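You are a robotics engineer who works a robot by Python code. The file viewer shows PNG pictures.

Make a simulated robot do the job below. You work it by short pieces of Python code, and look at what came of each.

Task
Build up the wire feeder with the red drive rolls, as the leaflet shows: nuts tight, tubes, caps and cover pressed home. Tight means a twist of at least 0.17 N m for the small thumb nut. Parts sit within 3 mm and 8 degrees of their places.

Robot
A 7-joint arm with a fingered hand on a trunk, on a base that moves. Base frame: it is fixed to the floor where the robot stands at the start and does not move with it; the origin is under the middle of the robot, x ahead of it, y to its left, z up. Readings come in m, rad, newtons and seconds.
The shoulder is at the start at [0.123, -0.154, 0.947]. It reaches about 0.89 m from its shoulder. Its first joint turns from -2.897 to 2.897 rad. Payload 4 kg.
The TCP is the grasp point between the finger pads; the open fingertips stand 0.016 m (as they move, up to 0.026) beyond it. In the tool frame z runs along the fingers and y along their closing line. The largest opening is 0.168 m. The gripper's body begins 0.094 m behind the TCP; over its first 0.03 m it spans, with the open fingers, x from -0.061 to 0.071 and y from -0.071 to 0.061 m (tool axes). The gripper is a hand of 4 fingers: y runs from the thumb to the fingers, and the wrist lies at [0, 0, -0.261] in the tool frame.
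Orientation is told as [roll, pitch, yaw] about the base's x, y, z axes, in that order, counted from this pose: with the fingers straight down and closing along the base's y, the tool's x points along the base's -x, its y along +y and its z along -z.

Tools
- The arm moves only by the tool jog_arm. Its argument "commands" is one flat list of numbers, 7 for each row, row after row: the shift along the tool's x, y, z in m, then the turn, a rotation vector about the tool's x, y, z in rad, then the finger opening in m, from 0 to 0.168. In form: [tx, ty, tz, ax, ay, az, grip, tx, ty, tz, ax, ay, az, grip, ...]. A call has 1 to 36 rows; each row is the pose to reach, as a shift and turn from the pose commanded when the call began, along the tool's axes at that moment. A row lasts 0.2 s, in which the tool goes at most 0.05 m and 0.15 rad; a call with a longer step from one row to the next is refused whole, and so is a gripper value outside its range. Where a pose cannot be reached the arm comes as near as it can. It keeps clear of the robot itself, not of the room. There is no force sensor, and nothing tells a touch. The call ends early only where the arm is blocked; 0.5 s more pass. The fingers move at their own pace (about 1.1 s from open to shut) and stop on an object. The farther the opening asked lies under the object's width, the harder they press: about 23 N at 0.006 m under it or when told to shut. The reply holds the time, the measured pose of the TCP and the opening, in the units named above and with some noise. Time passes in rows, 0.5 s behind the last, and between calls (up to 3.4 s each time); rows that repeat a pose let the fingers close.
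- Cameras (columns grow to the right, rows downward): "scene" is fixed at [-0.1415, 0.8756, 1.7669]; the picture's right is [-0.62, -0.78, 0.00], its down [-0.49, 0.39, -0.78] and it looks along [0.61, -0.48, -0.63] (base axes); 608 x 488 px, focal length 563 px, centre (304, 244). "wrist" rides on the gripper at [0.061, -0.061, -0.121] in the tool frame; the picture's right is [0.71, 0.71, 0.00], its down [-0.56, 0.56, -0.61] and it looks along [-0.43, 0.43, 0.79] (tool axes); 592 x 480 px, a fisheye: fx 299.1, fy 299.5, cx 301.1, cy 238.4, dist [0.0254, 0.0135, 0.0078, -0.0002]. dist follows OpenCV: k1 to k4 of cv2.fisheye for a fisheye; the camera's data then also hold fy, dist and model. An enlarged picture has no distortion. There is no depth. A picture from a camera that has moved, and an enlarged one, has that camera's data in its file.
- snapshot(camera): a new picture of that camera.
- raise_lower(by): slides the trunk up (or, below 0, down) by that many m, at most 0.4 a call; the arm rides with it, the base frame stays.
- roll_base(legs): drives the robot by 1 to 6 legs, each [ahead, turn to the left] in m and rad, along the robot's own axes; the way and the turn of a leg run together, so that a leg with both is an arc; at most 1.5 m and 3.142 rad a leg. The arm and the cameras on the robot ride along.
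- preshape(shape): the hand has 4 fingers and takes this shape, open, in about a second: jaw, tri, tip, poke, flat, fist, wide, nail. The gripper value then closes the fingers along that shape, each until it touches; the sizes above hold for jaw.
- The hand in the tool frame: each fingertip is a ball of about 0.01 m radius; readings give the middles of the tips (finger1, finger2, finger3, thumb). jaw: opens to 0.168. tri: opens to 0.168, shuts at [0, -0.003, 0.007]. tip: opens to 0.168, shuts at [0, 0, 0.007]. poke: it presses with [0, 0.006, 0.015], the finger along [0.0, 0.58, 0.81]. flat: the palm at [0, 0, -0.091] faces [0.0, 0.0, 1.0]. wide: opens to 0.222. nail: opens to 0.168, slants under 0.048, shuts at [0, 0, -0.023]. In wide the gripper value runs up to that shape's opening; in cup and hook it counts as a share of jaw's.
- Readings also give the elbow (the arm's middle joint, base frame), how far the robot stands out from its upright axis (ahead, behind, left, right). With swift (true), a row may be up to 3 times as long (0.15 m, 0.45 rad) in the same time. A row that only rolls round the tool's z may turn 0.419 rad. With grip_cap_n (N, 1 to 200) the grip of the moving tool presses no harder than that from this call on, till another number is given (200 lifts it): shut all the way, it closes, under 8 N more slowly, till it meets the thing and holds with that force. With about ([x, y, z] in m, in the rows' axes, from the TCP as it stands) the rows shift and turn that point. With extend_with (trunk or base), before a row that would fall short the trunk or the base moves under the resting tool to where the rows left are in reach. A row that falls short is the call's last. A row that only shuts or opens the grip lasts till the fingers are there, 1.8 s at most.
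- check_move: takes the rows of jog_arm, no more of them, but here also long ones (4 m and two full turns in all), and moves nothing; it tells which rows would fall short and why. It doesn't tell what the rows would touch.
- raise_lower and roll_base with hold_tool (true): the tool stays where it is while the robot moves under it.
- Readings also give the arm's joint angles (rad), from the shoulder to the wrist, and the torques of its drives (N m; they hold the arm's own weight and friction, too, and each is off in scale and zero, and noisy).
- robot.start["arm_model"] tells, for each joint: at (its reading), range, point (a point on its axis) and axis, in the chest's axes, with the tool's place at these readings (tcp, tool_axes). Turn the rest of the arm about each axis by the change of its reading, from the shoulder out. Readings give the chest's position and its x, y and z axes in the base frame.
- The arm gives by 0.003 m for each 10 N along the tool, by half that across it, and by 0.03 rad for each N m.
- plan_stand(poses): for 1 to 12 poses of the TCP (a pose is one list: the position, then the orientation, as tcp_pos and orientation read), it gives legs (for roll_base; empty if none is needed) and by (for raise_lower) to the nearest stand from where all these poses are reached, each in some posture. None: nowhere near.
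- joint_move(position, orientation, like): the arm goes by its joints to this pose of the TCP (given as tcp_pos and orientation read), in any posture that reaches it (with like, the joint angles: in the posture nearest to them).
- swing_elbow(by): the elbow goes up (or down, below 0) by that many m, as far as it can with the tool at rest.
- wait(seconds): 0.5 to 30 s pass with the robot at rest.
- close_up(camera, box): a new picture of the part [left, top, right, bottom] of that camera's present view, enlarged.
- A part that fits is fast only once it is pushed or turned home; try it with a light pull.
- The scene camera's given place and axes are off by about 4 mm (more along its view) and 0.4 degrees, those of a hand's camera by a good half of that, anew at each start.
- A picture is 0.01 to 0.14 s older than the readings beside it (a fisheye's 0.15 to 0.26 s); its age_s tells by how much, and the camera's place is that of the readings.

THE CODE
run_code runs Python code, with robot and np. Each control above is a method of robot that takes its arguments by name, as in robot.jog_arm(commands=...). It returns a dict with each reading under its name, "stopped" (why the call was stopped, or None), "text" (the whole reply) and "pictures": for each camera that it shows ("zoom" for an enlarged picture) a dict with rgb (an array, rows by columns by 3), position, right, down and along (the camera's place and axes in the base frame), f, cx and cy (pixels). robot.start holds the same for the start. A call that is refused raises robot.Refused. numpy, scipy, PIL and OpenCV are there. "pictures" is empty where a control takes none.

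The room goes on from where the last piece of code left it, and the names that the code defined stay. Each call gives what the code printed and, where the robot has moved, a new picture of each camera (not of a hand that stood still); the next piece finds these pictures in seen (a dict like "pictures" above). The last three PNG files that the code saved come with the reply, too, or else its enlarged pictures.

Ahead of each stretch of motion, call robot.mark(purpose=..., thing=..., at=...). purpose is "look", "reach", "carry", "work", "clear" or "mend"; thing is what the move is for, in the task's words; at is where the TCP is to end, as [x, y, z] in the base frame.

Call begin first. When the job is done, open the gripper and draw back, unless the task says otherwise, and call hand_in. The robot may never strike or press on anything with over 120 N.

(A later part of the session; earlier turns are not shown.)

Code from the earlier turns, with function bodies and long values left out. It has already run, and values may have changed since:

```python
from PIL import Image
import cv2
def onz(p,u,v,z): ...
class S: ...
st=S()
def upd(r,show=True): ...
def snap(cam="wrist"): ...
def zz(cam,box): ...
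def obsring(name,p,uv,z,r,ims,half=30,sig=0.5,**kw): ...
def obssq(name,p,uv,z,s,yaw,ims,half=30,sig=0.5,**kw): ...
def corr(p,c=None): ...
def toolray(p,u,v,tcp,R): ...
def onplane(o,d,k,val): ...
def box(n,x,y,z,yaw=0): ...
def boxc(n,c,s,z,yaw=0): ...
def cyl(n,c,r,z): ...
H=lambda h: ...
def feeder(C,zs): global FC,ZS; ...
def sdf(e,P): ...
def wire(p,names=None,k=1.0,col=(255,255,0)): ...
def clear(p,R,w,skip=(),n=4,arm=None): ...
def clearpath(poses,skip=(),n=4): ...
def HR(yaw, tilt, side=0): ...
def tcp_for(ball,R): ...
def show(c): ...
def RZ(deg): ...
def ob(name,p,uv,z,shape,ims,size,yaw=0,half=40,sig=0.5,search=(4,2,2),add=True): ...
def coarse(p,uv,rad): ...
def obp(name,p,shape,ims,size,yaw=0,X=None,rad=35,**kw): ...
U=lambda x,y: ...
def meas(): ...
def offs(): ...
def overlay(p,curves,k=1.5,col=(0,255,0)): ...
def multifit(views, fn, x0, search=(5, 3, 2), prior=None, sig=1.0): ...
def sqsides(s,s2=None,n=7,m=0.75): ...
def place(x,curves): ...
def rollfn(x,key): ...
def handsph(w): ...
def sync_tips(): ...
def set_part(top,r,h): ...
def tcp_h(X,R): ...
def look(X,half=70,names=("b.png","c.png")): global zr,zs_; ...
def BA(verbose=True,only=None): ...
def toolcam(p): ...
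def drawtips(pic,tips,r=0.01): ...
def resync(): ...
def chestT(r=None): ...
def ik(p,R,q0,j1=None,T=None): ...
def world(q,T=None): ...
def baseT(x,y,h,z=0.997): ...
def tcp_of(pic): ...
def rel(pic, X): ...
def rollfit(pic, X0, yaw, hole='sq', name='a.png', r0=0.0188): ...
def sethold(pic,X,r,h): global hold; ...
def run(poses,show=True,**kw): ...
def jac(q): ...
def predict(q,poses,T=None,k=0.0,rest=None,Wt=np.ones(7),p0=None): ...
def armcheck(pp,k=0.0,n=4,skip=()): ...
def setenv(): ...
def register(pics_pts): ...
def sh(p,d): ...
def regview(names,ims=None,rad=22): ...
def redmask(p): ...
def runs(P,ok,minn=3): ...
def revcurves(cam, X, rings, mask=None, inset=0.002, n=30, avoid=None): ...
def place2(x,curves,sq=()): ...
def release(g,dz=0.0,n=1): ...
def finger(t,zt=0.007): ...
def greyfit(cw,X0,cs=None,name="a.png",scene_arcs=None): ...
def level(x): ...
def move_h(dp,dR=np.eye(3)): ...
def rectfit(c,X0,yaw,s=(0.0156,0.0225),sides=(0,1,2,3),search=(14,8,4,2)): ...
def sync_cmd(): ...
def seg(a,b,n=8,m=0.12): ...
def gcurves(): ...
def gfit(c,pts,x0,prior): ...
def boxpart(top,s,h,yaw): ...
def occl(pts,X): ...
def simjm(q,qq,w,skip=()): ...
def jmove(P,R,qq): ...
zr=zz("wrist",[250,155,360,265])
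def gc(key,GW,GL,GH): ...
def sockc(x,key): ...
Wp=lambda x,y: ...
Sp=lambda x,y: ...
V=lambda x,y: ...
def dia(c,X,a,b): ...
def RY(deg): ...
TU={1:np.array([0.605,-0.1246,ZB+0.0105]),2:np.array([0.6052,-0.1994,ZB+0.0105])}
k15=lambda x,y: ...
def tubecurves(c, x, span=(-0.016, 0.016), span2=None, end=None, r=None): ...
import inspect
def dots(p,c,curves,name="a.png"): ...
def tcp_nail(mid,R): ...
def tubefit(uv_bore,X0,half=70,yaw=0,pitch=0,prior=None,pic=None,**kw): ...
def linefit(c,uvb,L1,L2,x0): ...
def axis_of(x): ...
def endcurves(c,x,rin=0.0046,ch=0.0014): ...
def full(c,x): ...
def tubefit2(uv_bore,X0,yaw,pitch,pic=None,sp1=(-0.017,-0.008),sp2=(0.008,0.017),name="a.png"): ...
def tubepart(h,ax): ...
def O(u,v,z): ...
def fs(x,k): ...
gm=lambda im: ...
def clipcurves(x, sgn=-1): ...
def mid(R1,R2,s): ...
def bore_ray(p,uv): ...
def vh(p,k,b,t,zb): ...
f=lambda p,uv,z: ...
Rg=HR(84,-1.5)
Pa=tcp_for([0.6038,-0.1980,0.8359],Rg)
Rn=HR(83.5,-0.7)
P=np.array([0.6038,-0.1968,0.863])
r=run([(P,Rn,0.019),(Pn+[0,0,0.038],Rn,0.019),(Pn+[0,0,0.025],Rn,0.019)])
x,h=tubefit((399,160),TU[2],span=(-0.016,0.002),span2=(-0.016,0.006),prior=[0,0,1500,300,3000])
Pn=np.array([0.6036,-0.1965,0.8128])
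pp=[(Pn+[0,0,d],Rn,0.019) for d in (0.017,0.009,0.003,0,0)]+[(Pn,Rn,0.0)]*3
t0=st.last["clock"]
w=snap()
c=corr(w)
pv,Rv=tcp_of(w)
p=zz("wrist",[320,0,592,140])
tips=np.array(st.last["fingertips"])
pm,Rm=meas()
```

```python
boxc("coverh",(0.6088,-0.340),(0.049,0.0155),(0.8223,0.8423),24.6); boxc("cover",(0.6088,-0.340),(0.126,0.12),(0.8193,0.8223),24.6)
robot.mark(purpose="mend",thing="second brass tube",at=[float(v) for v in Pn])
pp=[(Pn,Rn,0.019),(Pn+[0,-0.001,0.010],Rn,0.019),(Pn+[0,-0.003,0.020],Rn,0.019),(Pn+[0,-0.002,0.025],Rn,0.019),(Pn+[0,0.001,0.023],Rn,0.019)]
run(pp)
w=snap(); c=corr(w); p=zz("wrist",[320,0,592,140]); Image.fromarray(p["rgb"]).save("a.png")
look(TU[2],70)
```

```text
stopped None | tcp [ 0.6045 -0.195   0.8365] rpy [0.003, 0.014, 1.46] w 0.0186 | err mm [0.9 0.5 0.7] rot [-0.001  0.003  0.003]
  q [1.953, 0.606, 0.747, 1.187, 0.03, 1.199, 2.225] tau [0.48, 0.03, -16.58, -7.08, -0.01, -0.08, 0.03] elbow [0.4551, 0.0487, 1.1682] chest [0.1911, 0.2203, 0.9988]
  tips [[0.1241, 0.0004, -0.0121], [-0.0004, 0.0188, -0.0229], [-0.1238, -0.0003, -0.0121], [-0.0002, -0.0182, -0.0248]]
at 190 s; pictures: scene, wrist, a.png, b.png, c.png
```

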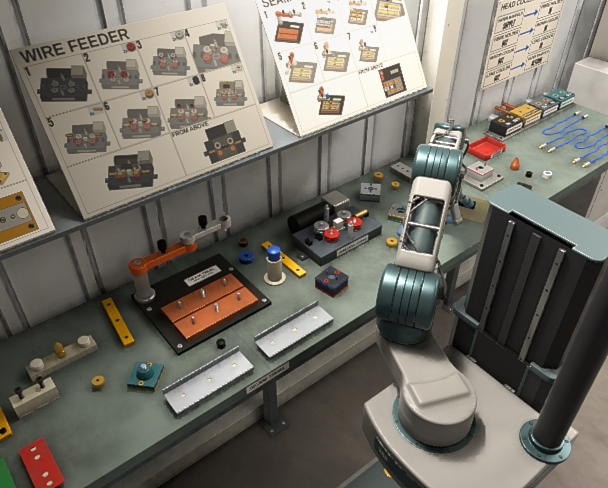

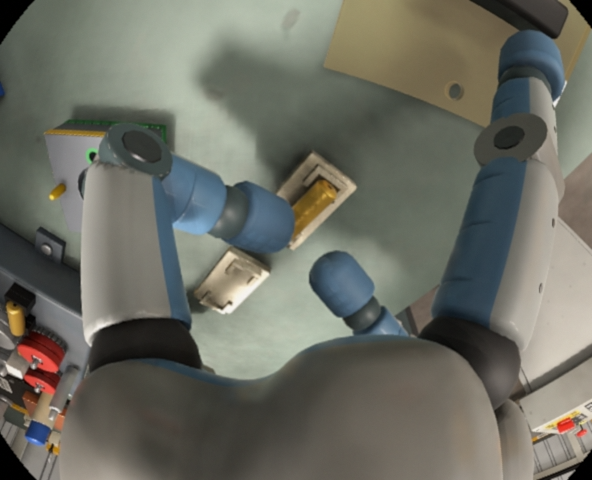

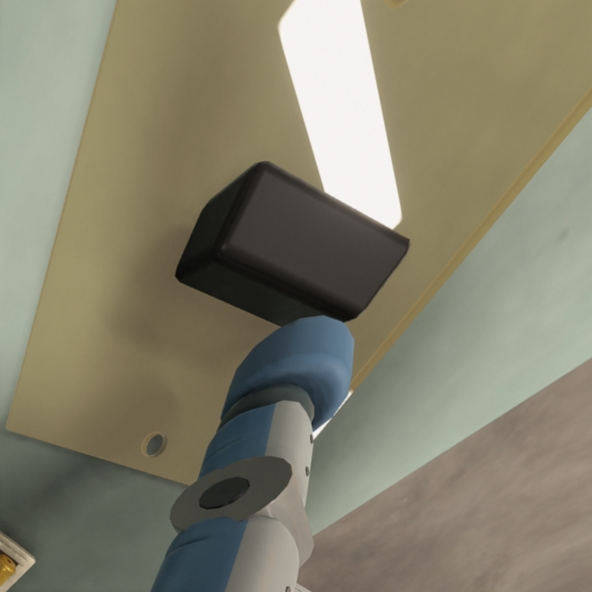

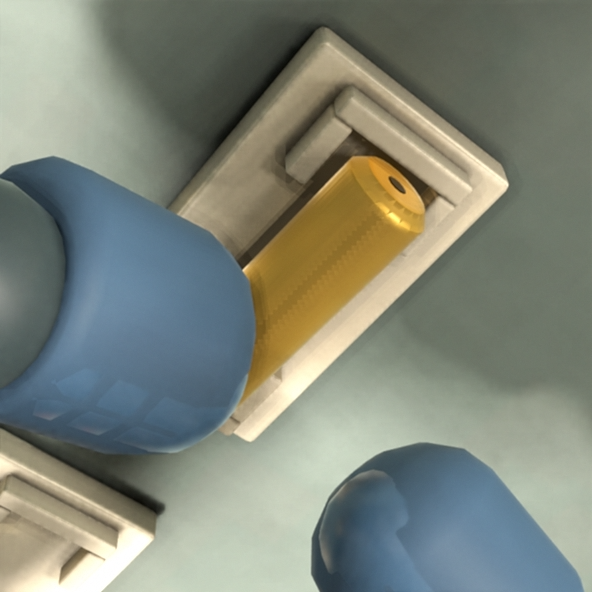

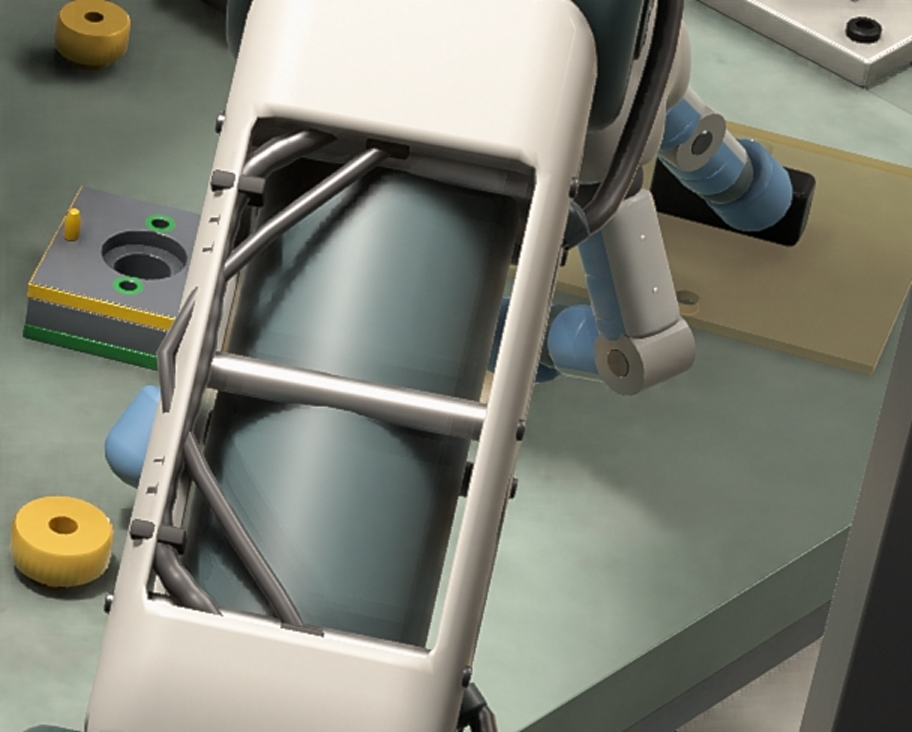

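```python
Pn=np.array([0.6036,-0.1957,0.8130])
pp=[(Pn+[0,0,d],Rn,0.019) for d in (0.017,0.009,0.003,0,0)]+[(Pn,Rn,0.0)]*3
robot.mark(purpose="mend",thing="second brass tube",at=[float(v) for v in Pn])
t0=st.last["clock"]; run(pp); print(len(pp),st.last["clock"]-t0)
look(TU[2],70)
```

```text
stopped None | tcp [ 0.6059 -0.1966  0.8169] rpy [0.002, 0.018, 1.459] w 0.0055 | err mm [ 2.3 -0.9  3.9] rot [-0.006  0.003  0.002]
  q [1.941, 0.621, 0.777, 1.208, 0.03, 1.143, 2.224] tau [0.27, -0.27, -12.39, -4.63, 0.03, -0.09, -0.04] elbow [0.4586, 0.0439, 1.1608] chest [0.1907, 0.2205, 0.9988]
  tips [[0.1241, 0.0004, -0.0121], [-0.0002, 0.0121, -0.0243], [-0.1238, -0.0003, -0.0121], [0.0002, -0.0115, -0.0238]]
8 2.5999999999999943
at 193 s; pictures: scene, wrist, b.png, c.png
```

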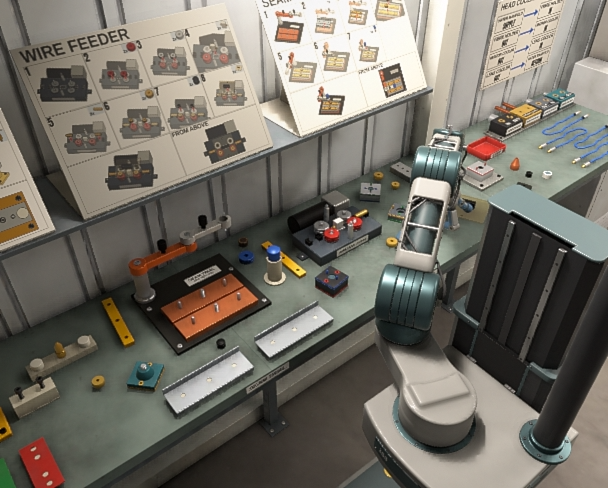

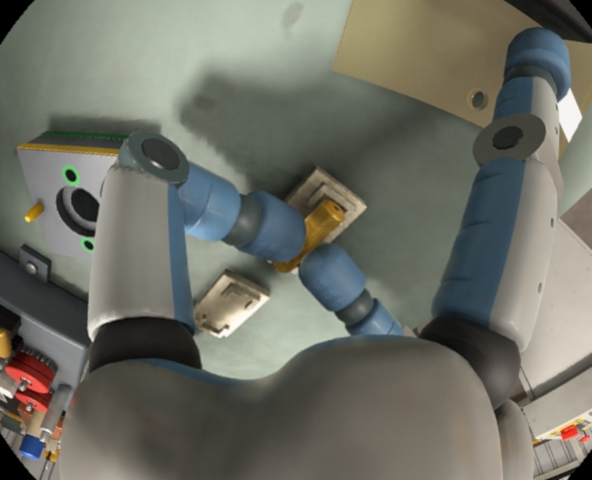

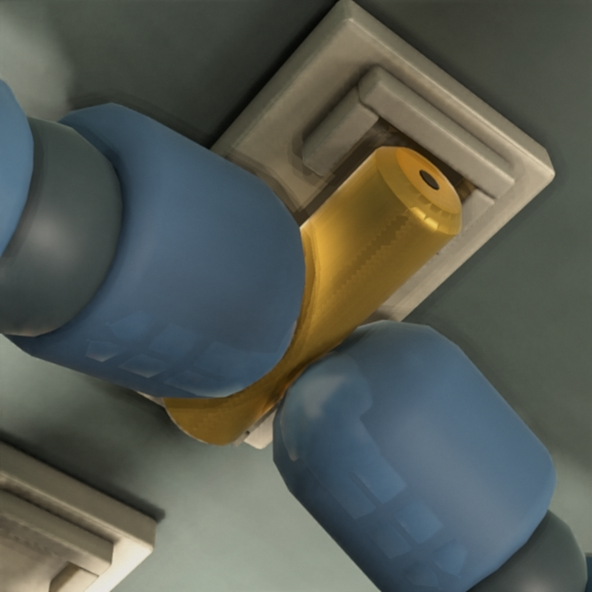

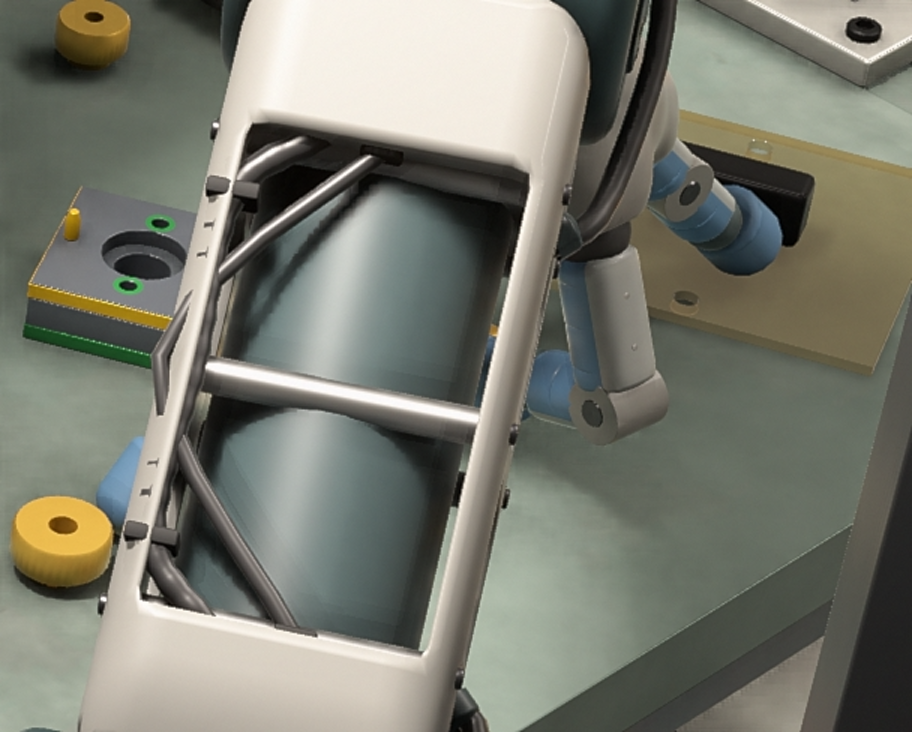

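```python
pp=[(Pn+d,Rn,0.0) for d in ([0,0,0.0055],[0,0,0.0115],[0,0.0042,0.0122],[0,0.0045,0.0085])]
robot.mark(purpose="mend",thing="second brass tube",at=[float(v) for v in pp[-1][0]])
run(pp)
look(TU[2],70)
```

```text
stopped None | tcp [ 0.6031 -0.193   0.8248] rpy [0.001, 0.014, 1.458] w 0.0038 | err mm [-0.5 -1.8  3.3] rot [-0.002  0.001  0.001]
  q [1.936, 0.628, 0.756, 1.215, 0.024, 1.161, 2.229] tau [-0.51, -0.3, -13.41, -4.59, -0.1, 0.26, 0.03] elbow [0.4564, 0.045, 1.1637] chest [0.1909, 0.2202, 0.9989]
  tips [[0.1163, 0.0003, -0.0057], [0.0, 0.0103, -0.0252], [-0.1141, 0.0, -0.0045], [0.0008, -0.0098, -0.0248]]
at 194 s; pictures: scene, wrist, b.png, c.png
```

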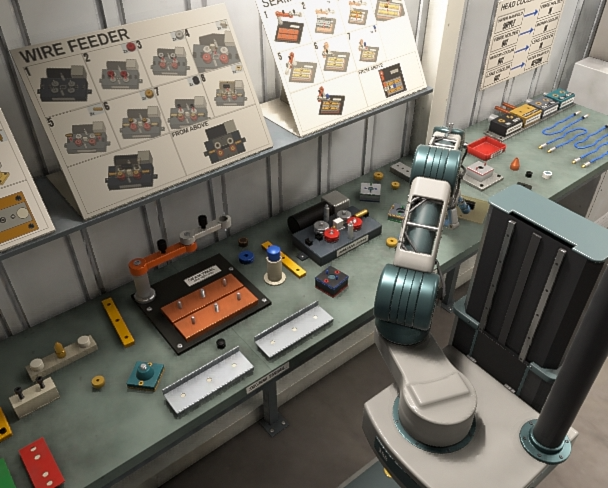

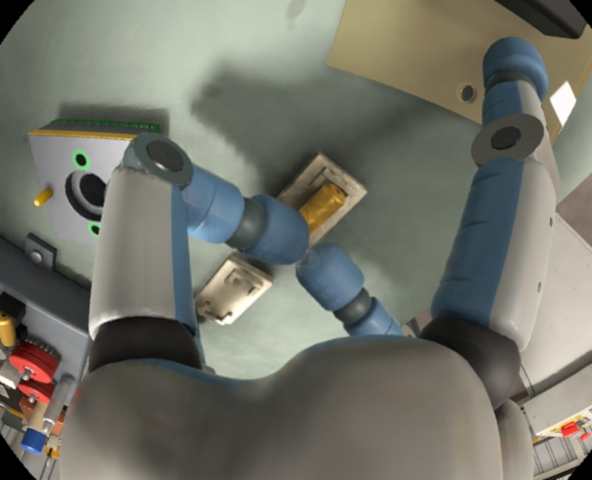

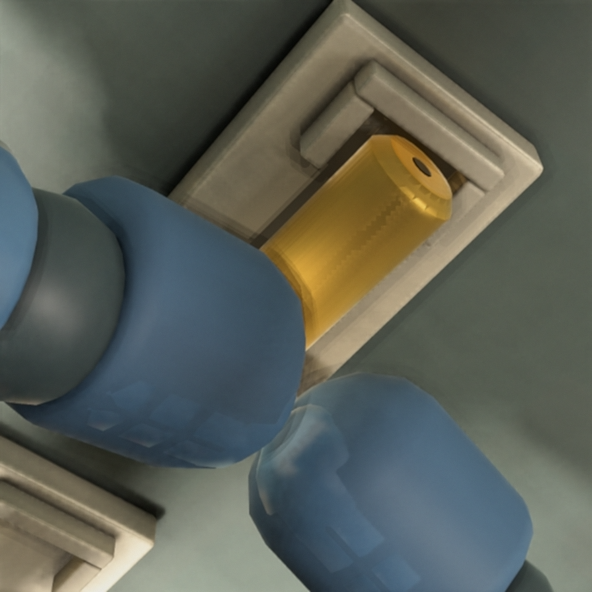

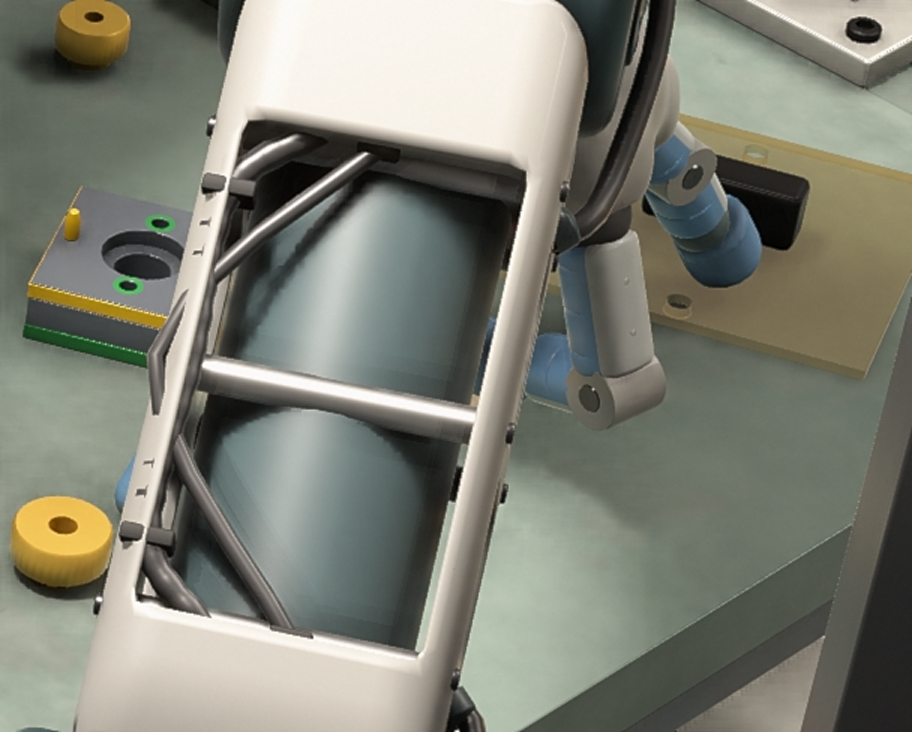

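```python
x,h=tubefit((422,166),TU[2],span=(-0.016,-0.002),span2=(-0.016,0.0),prior=[0,0,300,1,1])
c=corr(zr); 
for z in (0.8243,):
    print("tray corners",onz(c,345,15,z),onz(c,542,170,z),"wall",onz(c,371,104,z+0.0038),onz(c,470,180,z+0.0038),"bore",onz(c,422,166,z+0.006))
p2=zz("wrist",[292,148,372,228]); Image.fromarray(cv2.resize(p2["rgb"],None,fx=1.5,fy=1.5,interpolation=cv2.INTER_CUBIC)).save("b.png")
```

```text
tube [ 0.6039 -0.1996  0.8291 -0.0028 -0.0611] res 0.1 in tool [ 0.0062 -0.0019 -0.0057] dv [ 0.001   0.002  -0.0018]
tray corners [ 0.6191 -0.2254  0.8243] [ 0.5901 -0.2256  0.8243] wall [ 0.6118 -0.2209  0.8281] [ 0.5975 -0.2209  0.8281] bore [ 0.6037 -0.2196  0.8303]
at 194 s; pictures: a.png, b.png
```

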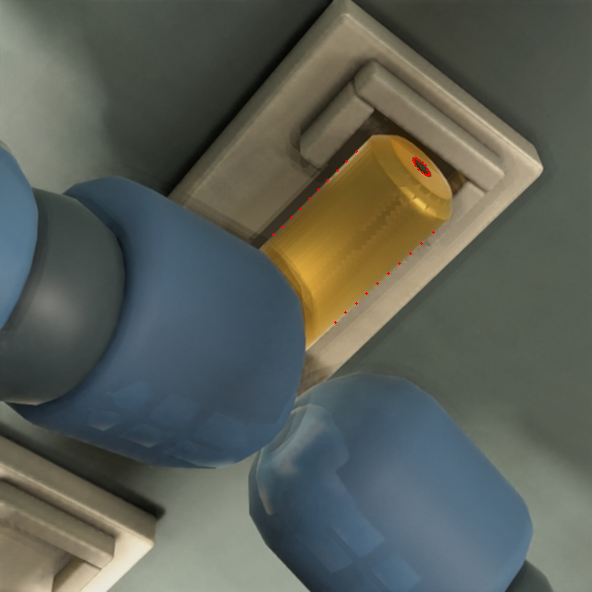

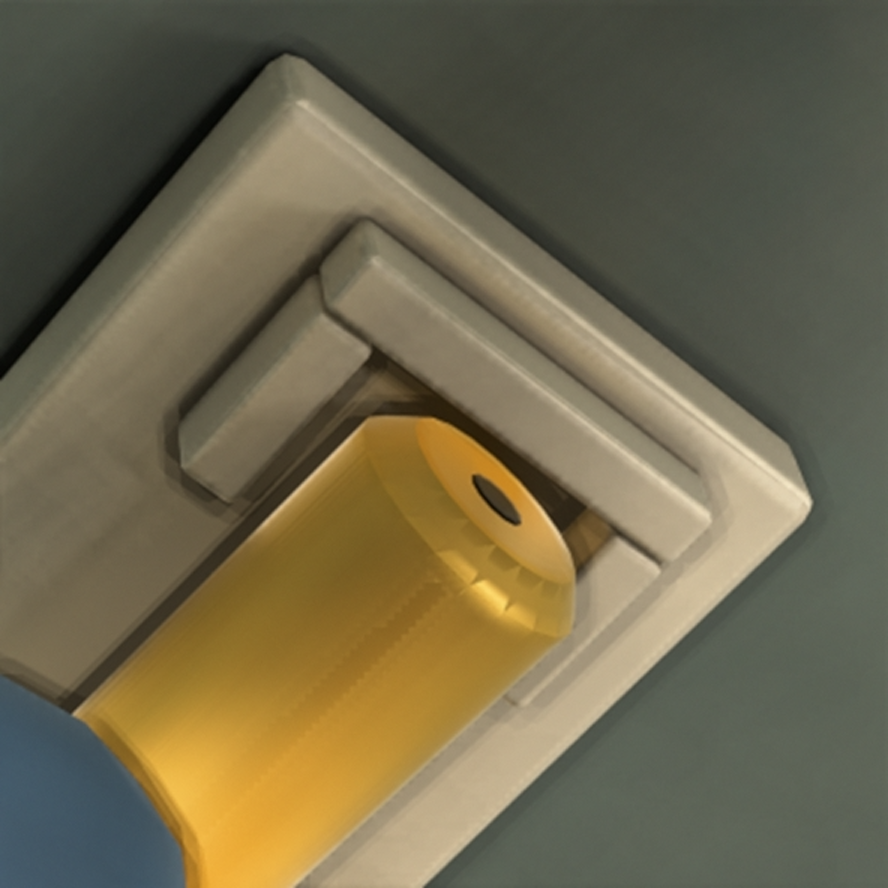

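```python
Pn=np.array([0.6034,-0.1972,0.8128]); Pq=st.p.copy()
pp=[(Pq,Rn,0.019),(Pq,Rn,0.019),(np.array([0.6034,-0.198,0.822]),Rn,0.019),(np.array([0.6034,-0.2005,0.822]),Rn,0.019),(np.array([0.6034,-0.1975,0.8205]),Rn,0.019),(Pn+[0,0,0.003],Rn,0.019),(Pn,Rn,0.019),(Pn,Rn,0.019)]+[(Pn,Rn,0.0)]*4
robot.mark(purpose="mend",thing="second brass tube",at=[float(v) for v in Pn])
t0=st.last["clock"]; run(pp,grip_cap_n=1.3); print(len(pp),st.last["clock"]-t0)
look(TU[2],70)
```

```text
stopped None | tcp [ 0.6046 -0.1981  0.8157] rpy [-0.002, 0.012, 1.459] w 0.0069 | err mm [ 1.2 -0.9  2.9] rot [-0.    -0.002  0.002]
  q [1.943, 0.625, 0.784, 1.197, 0.017, 1.15, 2.232] tau [-0.48, -0.29, -12.92, -4.39, 0.03, 0.06, -0.06] elbow [0.4567, 0.0428, 1.1585] chest [0.1908, 0.2204, 0.9988]
  tips [[0.1258, 0.0, -0.0132], [0.0004, 0.0121, -0.0244], [-0.1252, 0.0004, -0.0129], [0.0006, -0.0127, -0.0231]]
12 3.6999999999999886
at 198 s; pictures: scene, wrist, b.png, c.png
```

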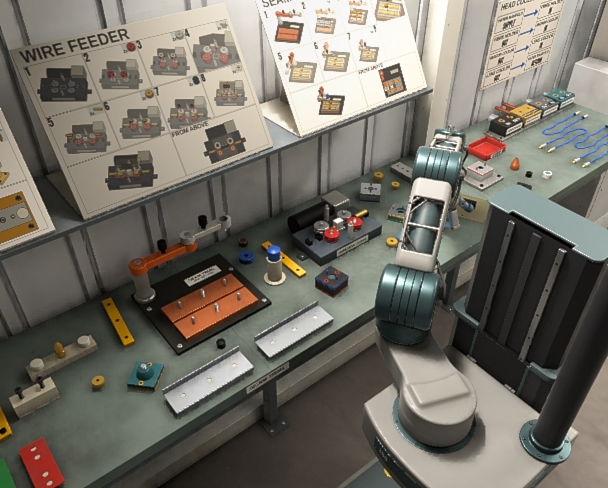

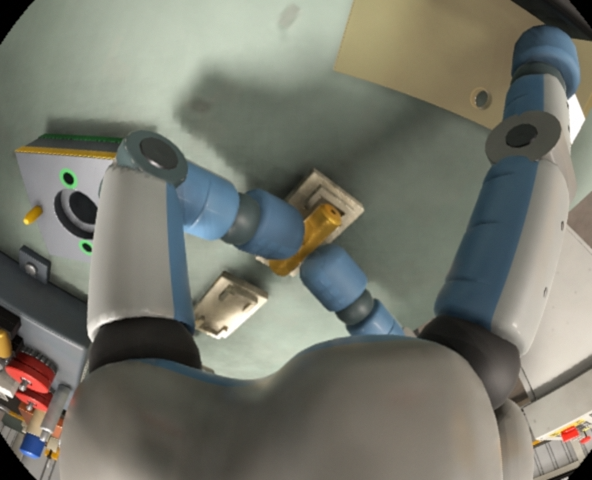

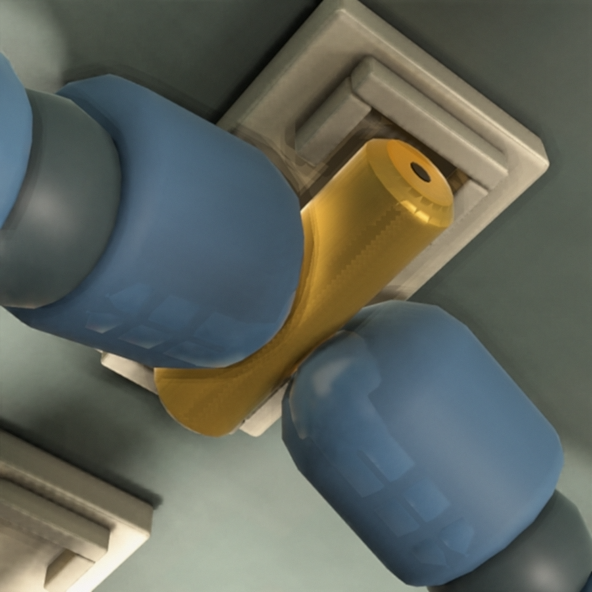

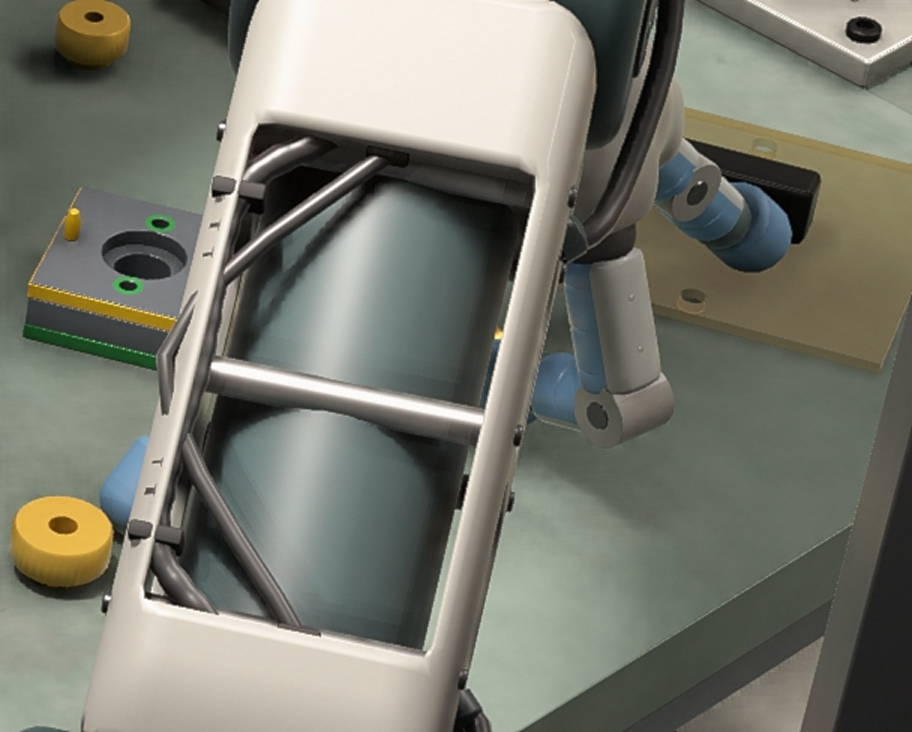

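```python
pB=zr
pp=[(Pn+d,Rn,0.0) for d in ([0,0,0.0055],[0,0,0.0115])]
robot.mark(purpose="mend",thing="second brass tube",at=[float(v) for v in pp[-1][0]])
run(pp)
look(TU[2]+[0,0,0.006],70)
```

```text
stopped None | tcp [ 0.6034 -0.1974  0.8243] rpy [0.002, 0.011, 1.457] w 0.0065 | err mm [ 0.  -0.2  0. ] rot [ 0.001  0.002 -0.   ]
  q [1.941, 0.627, 0.766, 1.197, 0.023, 1.169, 2.227] tau [0.98, -0.74, -16.24, -7.44, 0.06, 0.03, 0.02] elbow [0.4559, 0.0423, 1.1627] chest [0.1911, 0.22, 0.9987]
  tips [[0.1208, -0.0003, -0.0098], [0.0004, 0.0121, -0.0244], [-0.1219, -0.0003, -0.009], [0.0, -0.0112, -0.0237]]
at 199 s; pictures: scene, wrist, b.png, c.png
```

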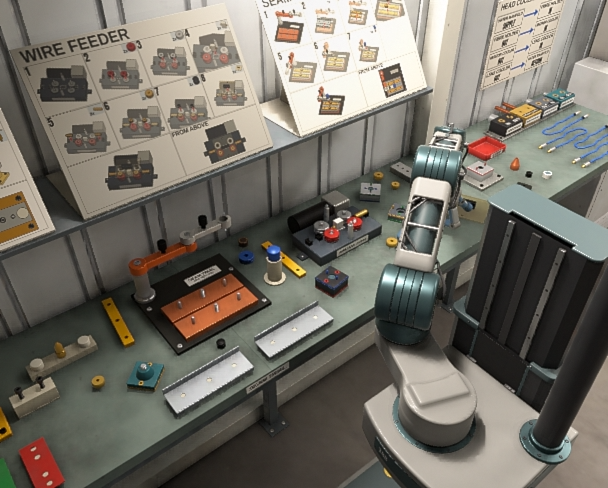

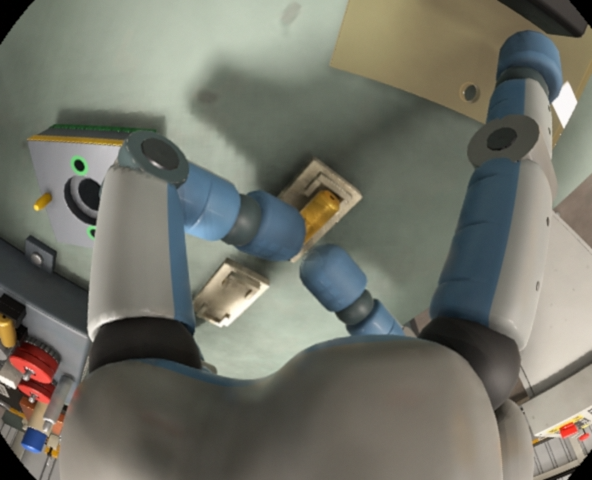

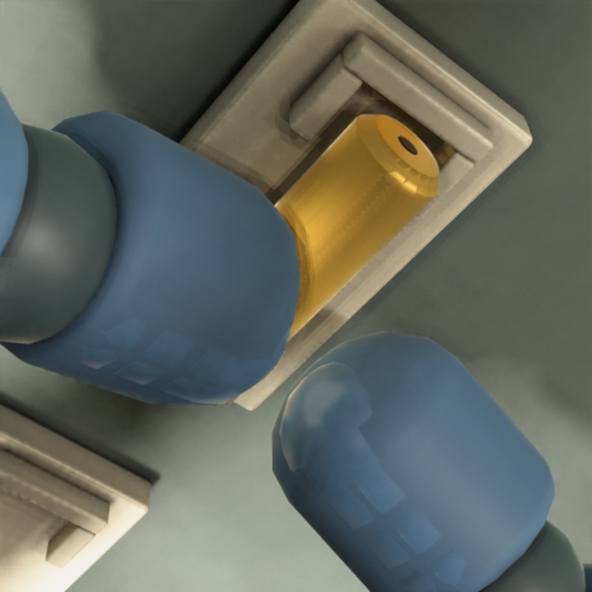

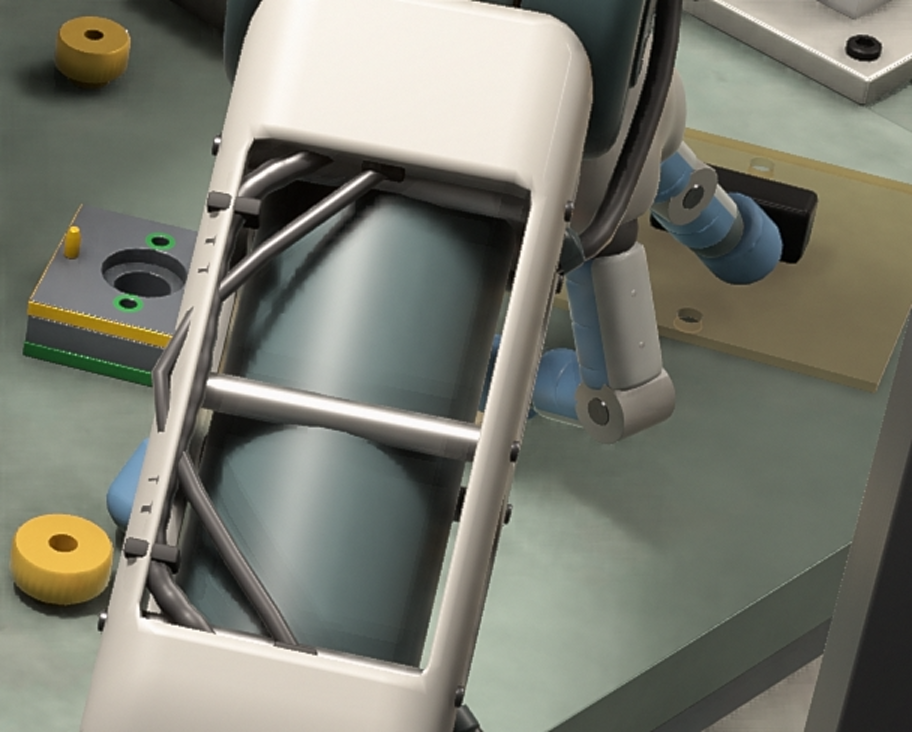

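```python
for nm,p,cor1,cor2,w1,w2,b in (("closed",pB,(345,8),(548,160),(368,100),(472,178),(420,171)),("after",zr,None,(531,137),(361,79),(458,153),(408,145))):
    c=corr(p); pv,Rv=tcp_of(p)
    print(nm,pv,"corner",onz(c,*cor2,0.8243),"wall",onz(c,*w1,0.8281),onz(c,*w2,0.8281),"bore",onz(c,*b,0.8303))
    x,h=tubefit(b,TU[2],pic=p,span=(-0.016,-0.004),span2=(-0.016,-0.002),prior=[0,0,100,1,1])
c=corr(pB); x,h=tubefit2((420,171),TU[2]+[0,0,0.001],0,0,pic=pB)
```

```text
closed [ 0.6038 -0.1976  0.8146] corner [ 0.591  -0.2256  0.8243] wall [ 0.6124 -0.2205  0.8281] [ 0.5978 -0.2203  0.8281] bore [ 0.6038 -0.2185  0.8303]
tube [ 0.6031 -0.1987  0.8293  0.047  -0.0707] res 0.15 in tool [ 0.0013  0.0005 -0.0147] dv [-0.0004  0.0004  0.0097]
after [ 0.6034 -0.1956  0.8238] corner [ 0.591  -0.225   0.8243] wall [ 0.6121 -0.2198  0.8281] [ 0.5979 -0.2197  0.8281] bore [ 0.6039 -0.2179  0.8303]
tube [ 0.6036 -0.1982  0.8293  0.0376 -0.0875] res 0.24 in tool [ 0.0026 -0.0005 -0.0054] dv [ 0.     -0.0016  0.0005]
tube [ 0.6038 -0.1985  0.8305  0.004   0.0068] res 0.24 in tool [ 0.0011 -0.0001 -0.0159] axis [-0.9929  0.1177 -0.0172] dv [-0.0004  0.0004  0.0097]
at 199 s; pictures: a.png
```

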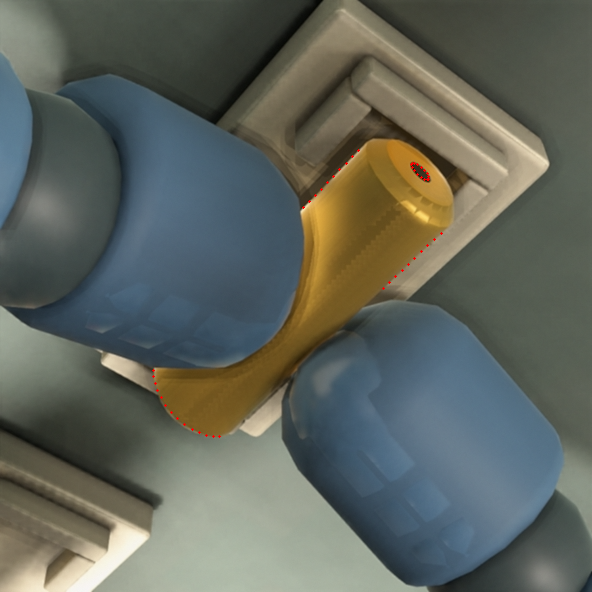

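```python
Pq=st.p.copy(); R0=st.R.copy(); Rn=HR(89.5,-0.7)
Pn=np.array([0.6034,-0.1977,0.8132])
pp=[(Pq,R0,0.019),(Pq+[0,-0.0005,-0.001],mid(R0,Rn,0.5),0.019),(np.array([0.6034,-0.200,0.8225]),Rn,0.019),(np.array([0.6034,-0.1978,0.8205]),Rn,0.019),(Pn+[0,0,0.003],Rn,0.019),(Pn,Rn,0.019),(Pn,Rn,0.019)]+[(Pn,Rn,0.0)]*4
robot.mark(purpose="mend",thing="second brass tube",at=[float(v) for v in Pn])
t0=st.last["clock"]; run(pp,grip_cap_n=4); print(len(pp),st.last["clock"]-t0)
look(TU[2],70)
```

```text
Traceback (most recent call last):
  File "code173", line 6, in <module>
    t0=st.last["clock"]; run(pp,grip_cap_n=4); print(len(pp),st.last["clock"]-t0)
                         ~~~^^^^^^^^^^^^^^^^^
  File "code63", line 6, in run
    r=_run(poses,show,**kw); HIST.append((q0,T0,[p0]+poses,np.array(r["joint angles"]),chestT())); return r
  File "code17", line 42, in run
    r=robot.jog_arm(commands=rows(poses),**kw)
Refused: row 2 steps farther than a row can; nothing moved
at 199 s; pictures: scene, wrist
```

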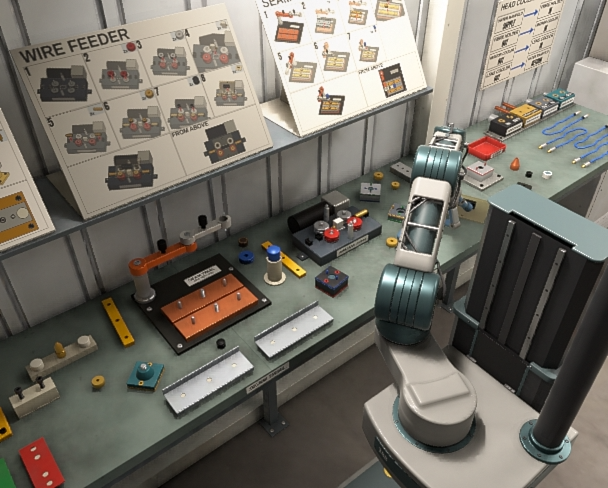

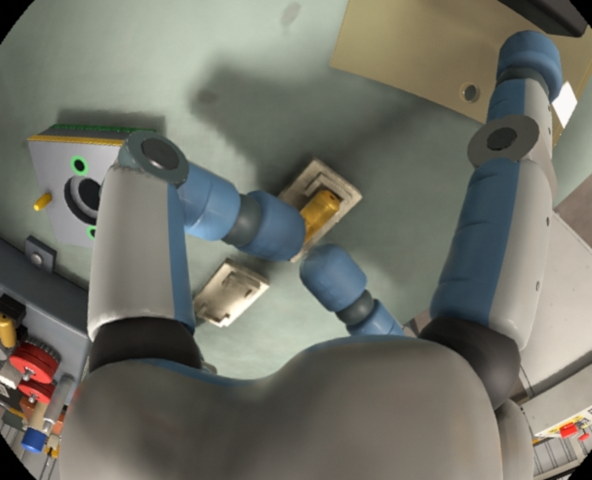

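```python
R0=np.diag([-1.0,1.0,-1.0]); print(np.round(HR(83.5,-0.7)-st.R,6))
names=set()
for k,v in list(globals().items()):
    if callable(v) and hasattr(v,"__code__"):
        def walk(co):
            for n in co.co_names:
                if n in globals() and not callable(globals()[n]) and not inspect.ismodule(globals()[n]): names.add((n,k))
            for cst in co.co_consts:
                if hasattr(cst,"co_names"): walk(cst)
        if v.__globals__ is globals(): walk(v.__code__)
from collections import defaultdict
dd=defaultdict(list)
for n,k in names: dd[n].append(k)
print({n:v[:3] for n,v in dd.items()})
```

```text
[[0. 0. 0.]
 [0. 0. 0.]
 [0. 0. 0.]]
{'CAL': ['BA', 'corr', 'toolcam'], 'OBS': ['BA', 'addobs'], 'T': ['predict', 'mid', 'toolray'], 'TL': ['tubefit2', 'full', 'tubefit'], 'st': ['sync_cmd', 'tubefit', 'predict'], 'R': ['path', 'predict', 'upd'], 'p': ['path', 'release', 'resync'], 'g': ['clearpath', '_run', 'path'], 'zr': ['tubefit2', 'greyfit', 'look'], 'TR': ['full', 'tubecurves', 'endcurves'], 'c2': ['fn'], 'PTS': ['regview', 'setenv', 'BA'], 'items': ['zoom', 'addobs', 'clear'], 'FC': ['setenv', 'feeder'], 'GH': ['gfit', 'gcurves'], 'x': ['BA', 'gfit', 'multifit'], 'i': ['line'], 'c_': ['clipcurves', 'handsph', 'O'], 'robot': ['snap', 'chk', 'zoom'], 'GW': ['gfit', 'gcurves'], 'cw_': ['fs'], 'CAMPm': ['toolcam', 'tcp_of'], 'CAMP': ['camat'], 'RNG': ['ik', 'predict'], 'GL': ['gcurves', 'gfit'], 'ZS': ['feeder'], 'ZB': ['setenv', 'H', 'feeder'], 's0': ['look', 'occl', 'zat'], 'cs': ['fs'], 'w1': ['camat'], 'VIEWP': ['BA'], 'ps': ['tpx'], 'y': ['line'], 'CAMR': ['camat'], 'R0': ['toRPY', 'RPY'], 'CAMRm': ['tcp_of', 'toolcam'], 'ENV': ['cyl', 'box', 'wire'], 'RT': ['regview'], 'hold': ['tcp_h', 'move_h', 'sethold'], 'uv': ['Sp'], 'AM': ['fk'],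 'HIST': ['run'], 'LOG': ['upd'], 'KNOWN': ['BA'], 'zs_': ['look']}
at 199 s; pictures: none, as the robot has not moved
```

```python
Pq=st.p.copy(); Ra=st.R.copy(); Rn=HR(89.5,-0.7)
Pn=np.array([0.6034,-0.1977,0.8132])
pp=[(Pq,Ra,0.019),(Pq+[0,-0.0005,-0.001],mid(Ra,Rn,0.5),0.019),(np.array([0.6034,-0.200,0.8225]),Rn,0.019),(np.array([0.6034,-0.1978,0.8205]),Rn,0.019),(Pn+[0,0,0.003],Rn,0.019),(Pn,Rn,0.019),(Pn,Rn,0.019)]+[(Pn,Rn,0.0)]*4
robot.mark(purpose="mend",thing="second brass tube",at=[float(v) for v in Pn])
t0=st.last["clock"]; run(pp,grip_cap_n=4); print(len(pp),st.last["clock"]-t0)
look(TU[2],70)
```

```text
stopped None | tcp [ 0.6045 -0.1975  0.8176] rpy [0.0, 0.02, 1.564] w 0.0048 | err mm [1.1 0.2 4.4] rot [-0.008  0.     0.002]
  q [1.983, 0.572, 0.761, 1.23, 0.024, 1.134, 2.133] tau [0.47, -0.06, -12.41, -4.8, 0.12, -0.3, -0.03] elbow [0.4571, 0.0403, 1.1609] chest [0.1907, 0.2205, 0.9986]
  tips [[0.1228, 0.0002, -0.0117], [0.0004, 0.0128, -0.023], [-0.1239, 0.0001, -0.0116], [0.0, -0.0112, -0.0237]]
11 3.9000000000000057
at 202 s; pictures: scene, wrist, b.png, c.png
```

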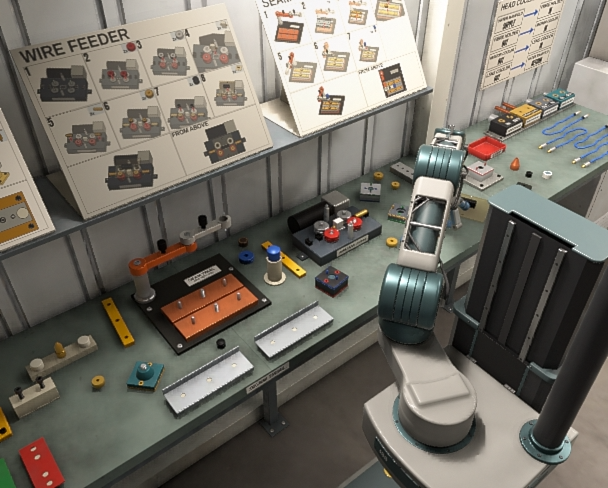

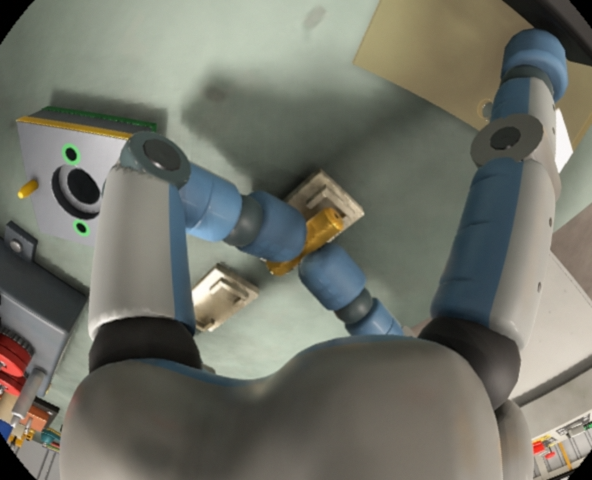

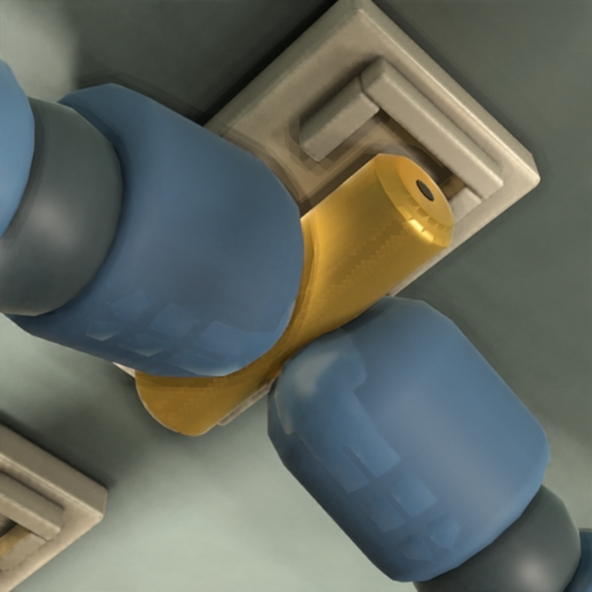

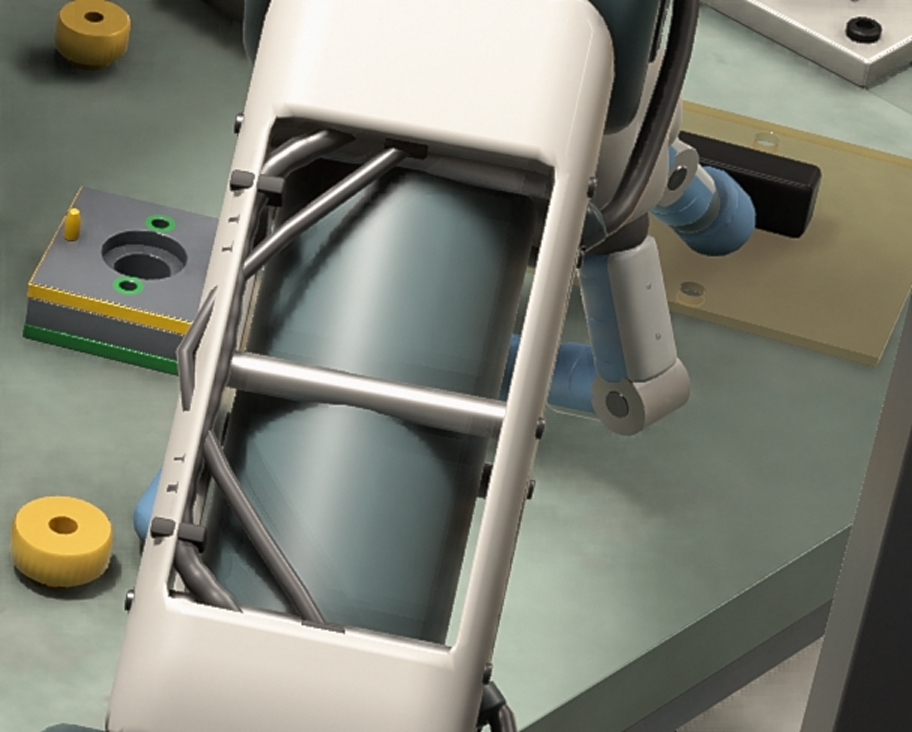

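```python
pB=zr; c=corr(pB); pv,Rv=tcp_of(pB)
print(pv,"corner",onz(c,539,178,0.8243),"wall",onz(c,379,109,0.8281),onz(c,467,187,0.8281),"bore",onz(c,425,190,0.8303),onz(c,425,190,0.8333))
x,h=tubefit2((425,190),TU[2]+[0,0,0.002],0,0,pic=pB)
```

```text
[ 0.6051 -0.1979  0.816 ] corner [ 0.5926 -0.2252  0.8243] wall [ 0.6133 -0.22    0.8281] [ 0.5996 -0.2202  0.8281] bore [ 0.6038 -0.2176  0.8303] [ 0.6055 -0.2186  0.8333]
tube [ 0.6067 -0.2001  0.8363  0.05   -0.0644] res 0.22 in tool [ 0.0025 -0.0016 -0.0203] axis [-0.9971  0.059   0.0472] dv [-0.0017  0.0002 -0.0028]
at 202 s; pictures: a.png
```

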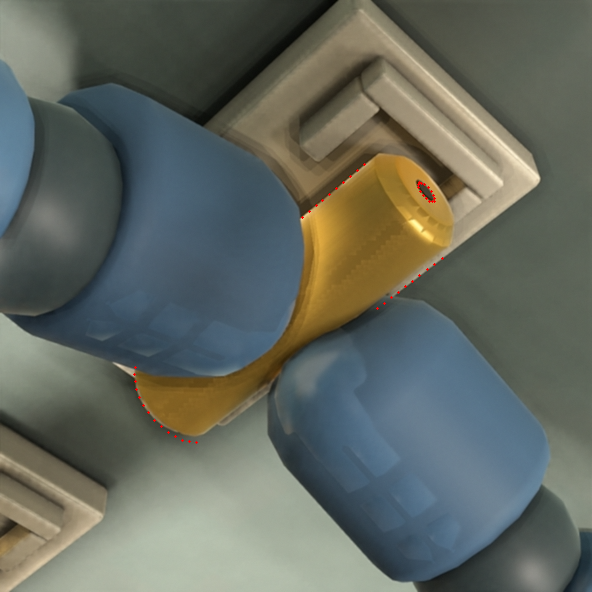

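```python
pp=[(np.array([0.6034,-0.1977+dy,z]),Rn,0.0) for dy,z in ((0,0.8180),(0,0.8220),(0.0015,0.8250),(0.0048,0.8250))]
robot.mark(purpose="mend",thing="second brass tube",at=[float(v) for v in pp[-1][0]])
run(pp)
look(TU[2]+[0,0.002,0.004],70)
```

```text
stopped None | tcp [ 0.6032 -0.1922  0.8255] rpy [0.001, 0.014, 1.563] w 0.0041 | err mm [-0.2  0.7  0.5] rot [-0.002  0.001  0.001]
  q [1.972, 0.579, 0.737, 1.243, 0.021, 1.152, 2.138] tau [0.38, -0.8, -14.36, -6.03, 0.03, -0.06, -0.03] elbow [0.4534, 0.0425, 1.1667] chest [0.1909, 0.2203, 0.9986]
  tips [[0.1138, -0.0009, -0.0042], [0.0003, 0.0088, -0.0262], [-0.1112, -0.0005, -0.0034], [0.0005, -0.0105, -0.0248]]
at 204 s; pictures: scene, wrist, b.png, c.png
```

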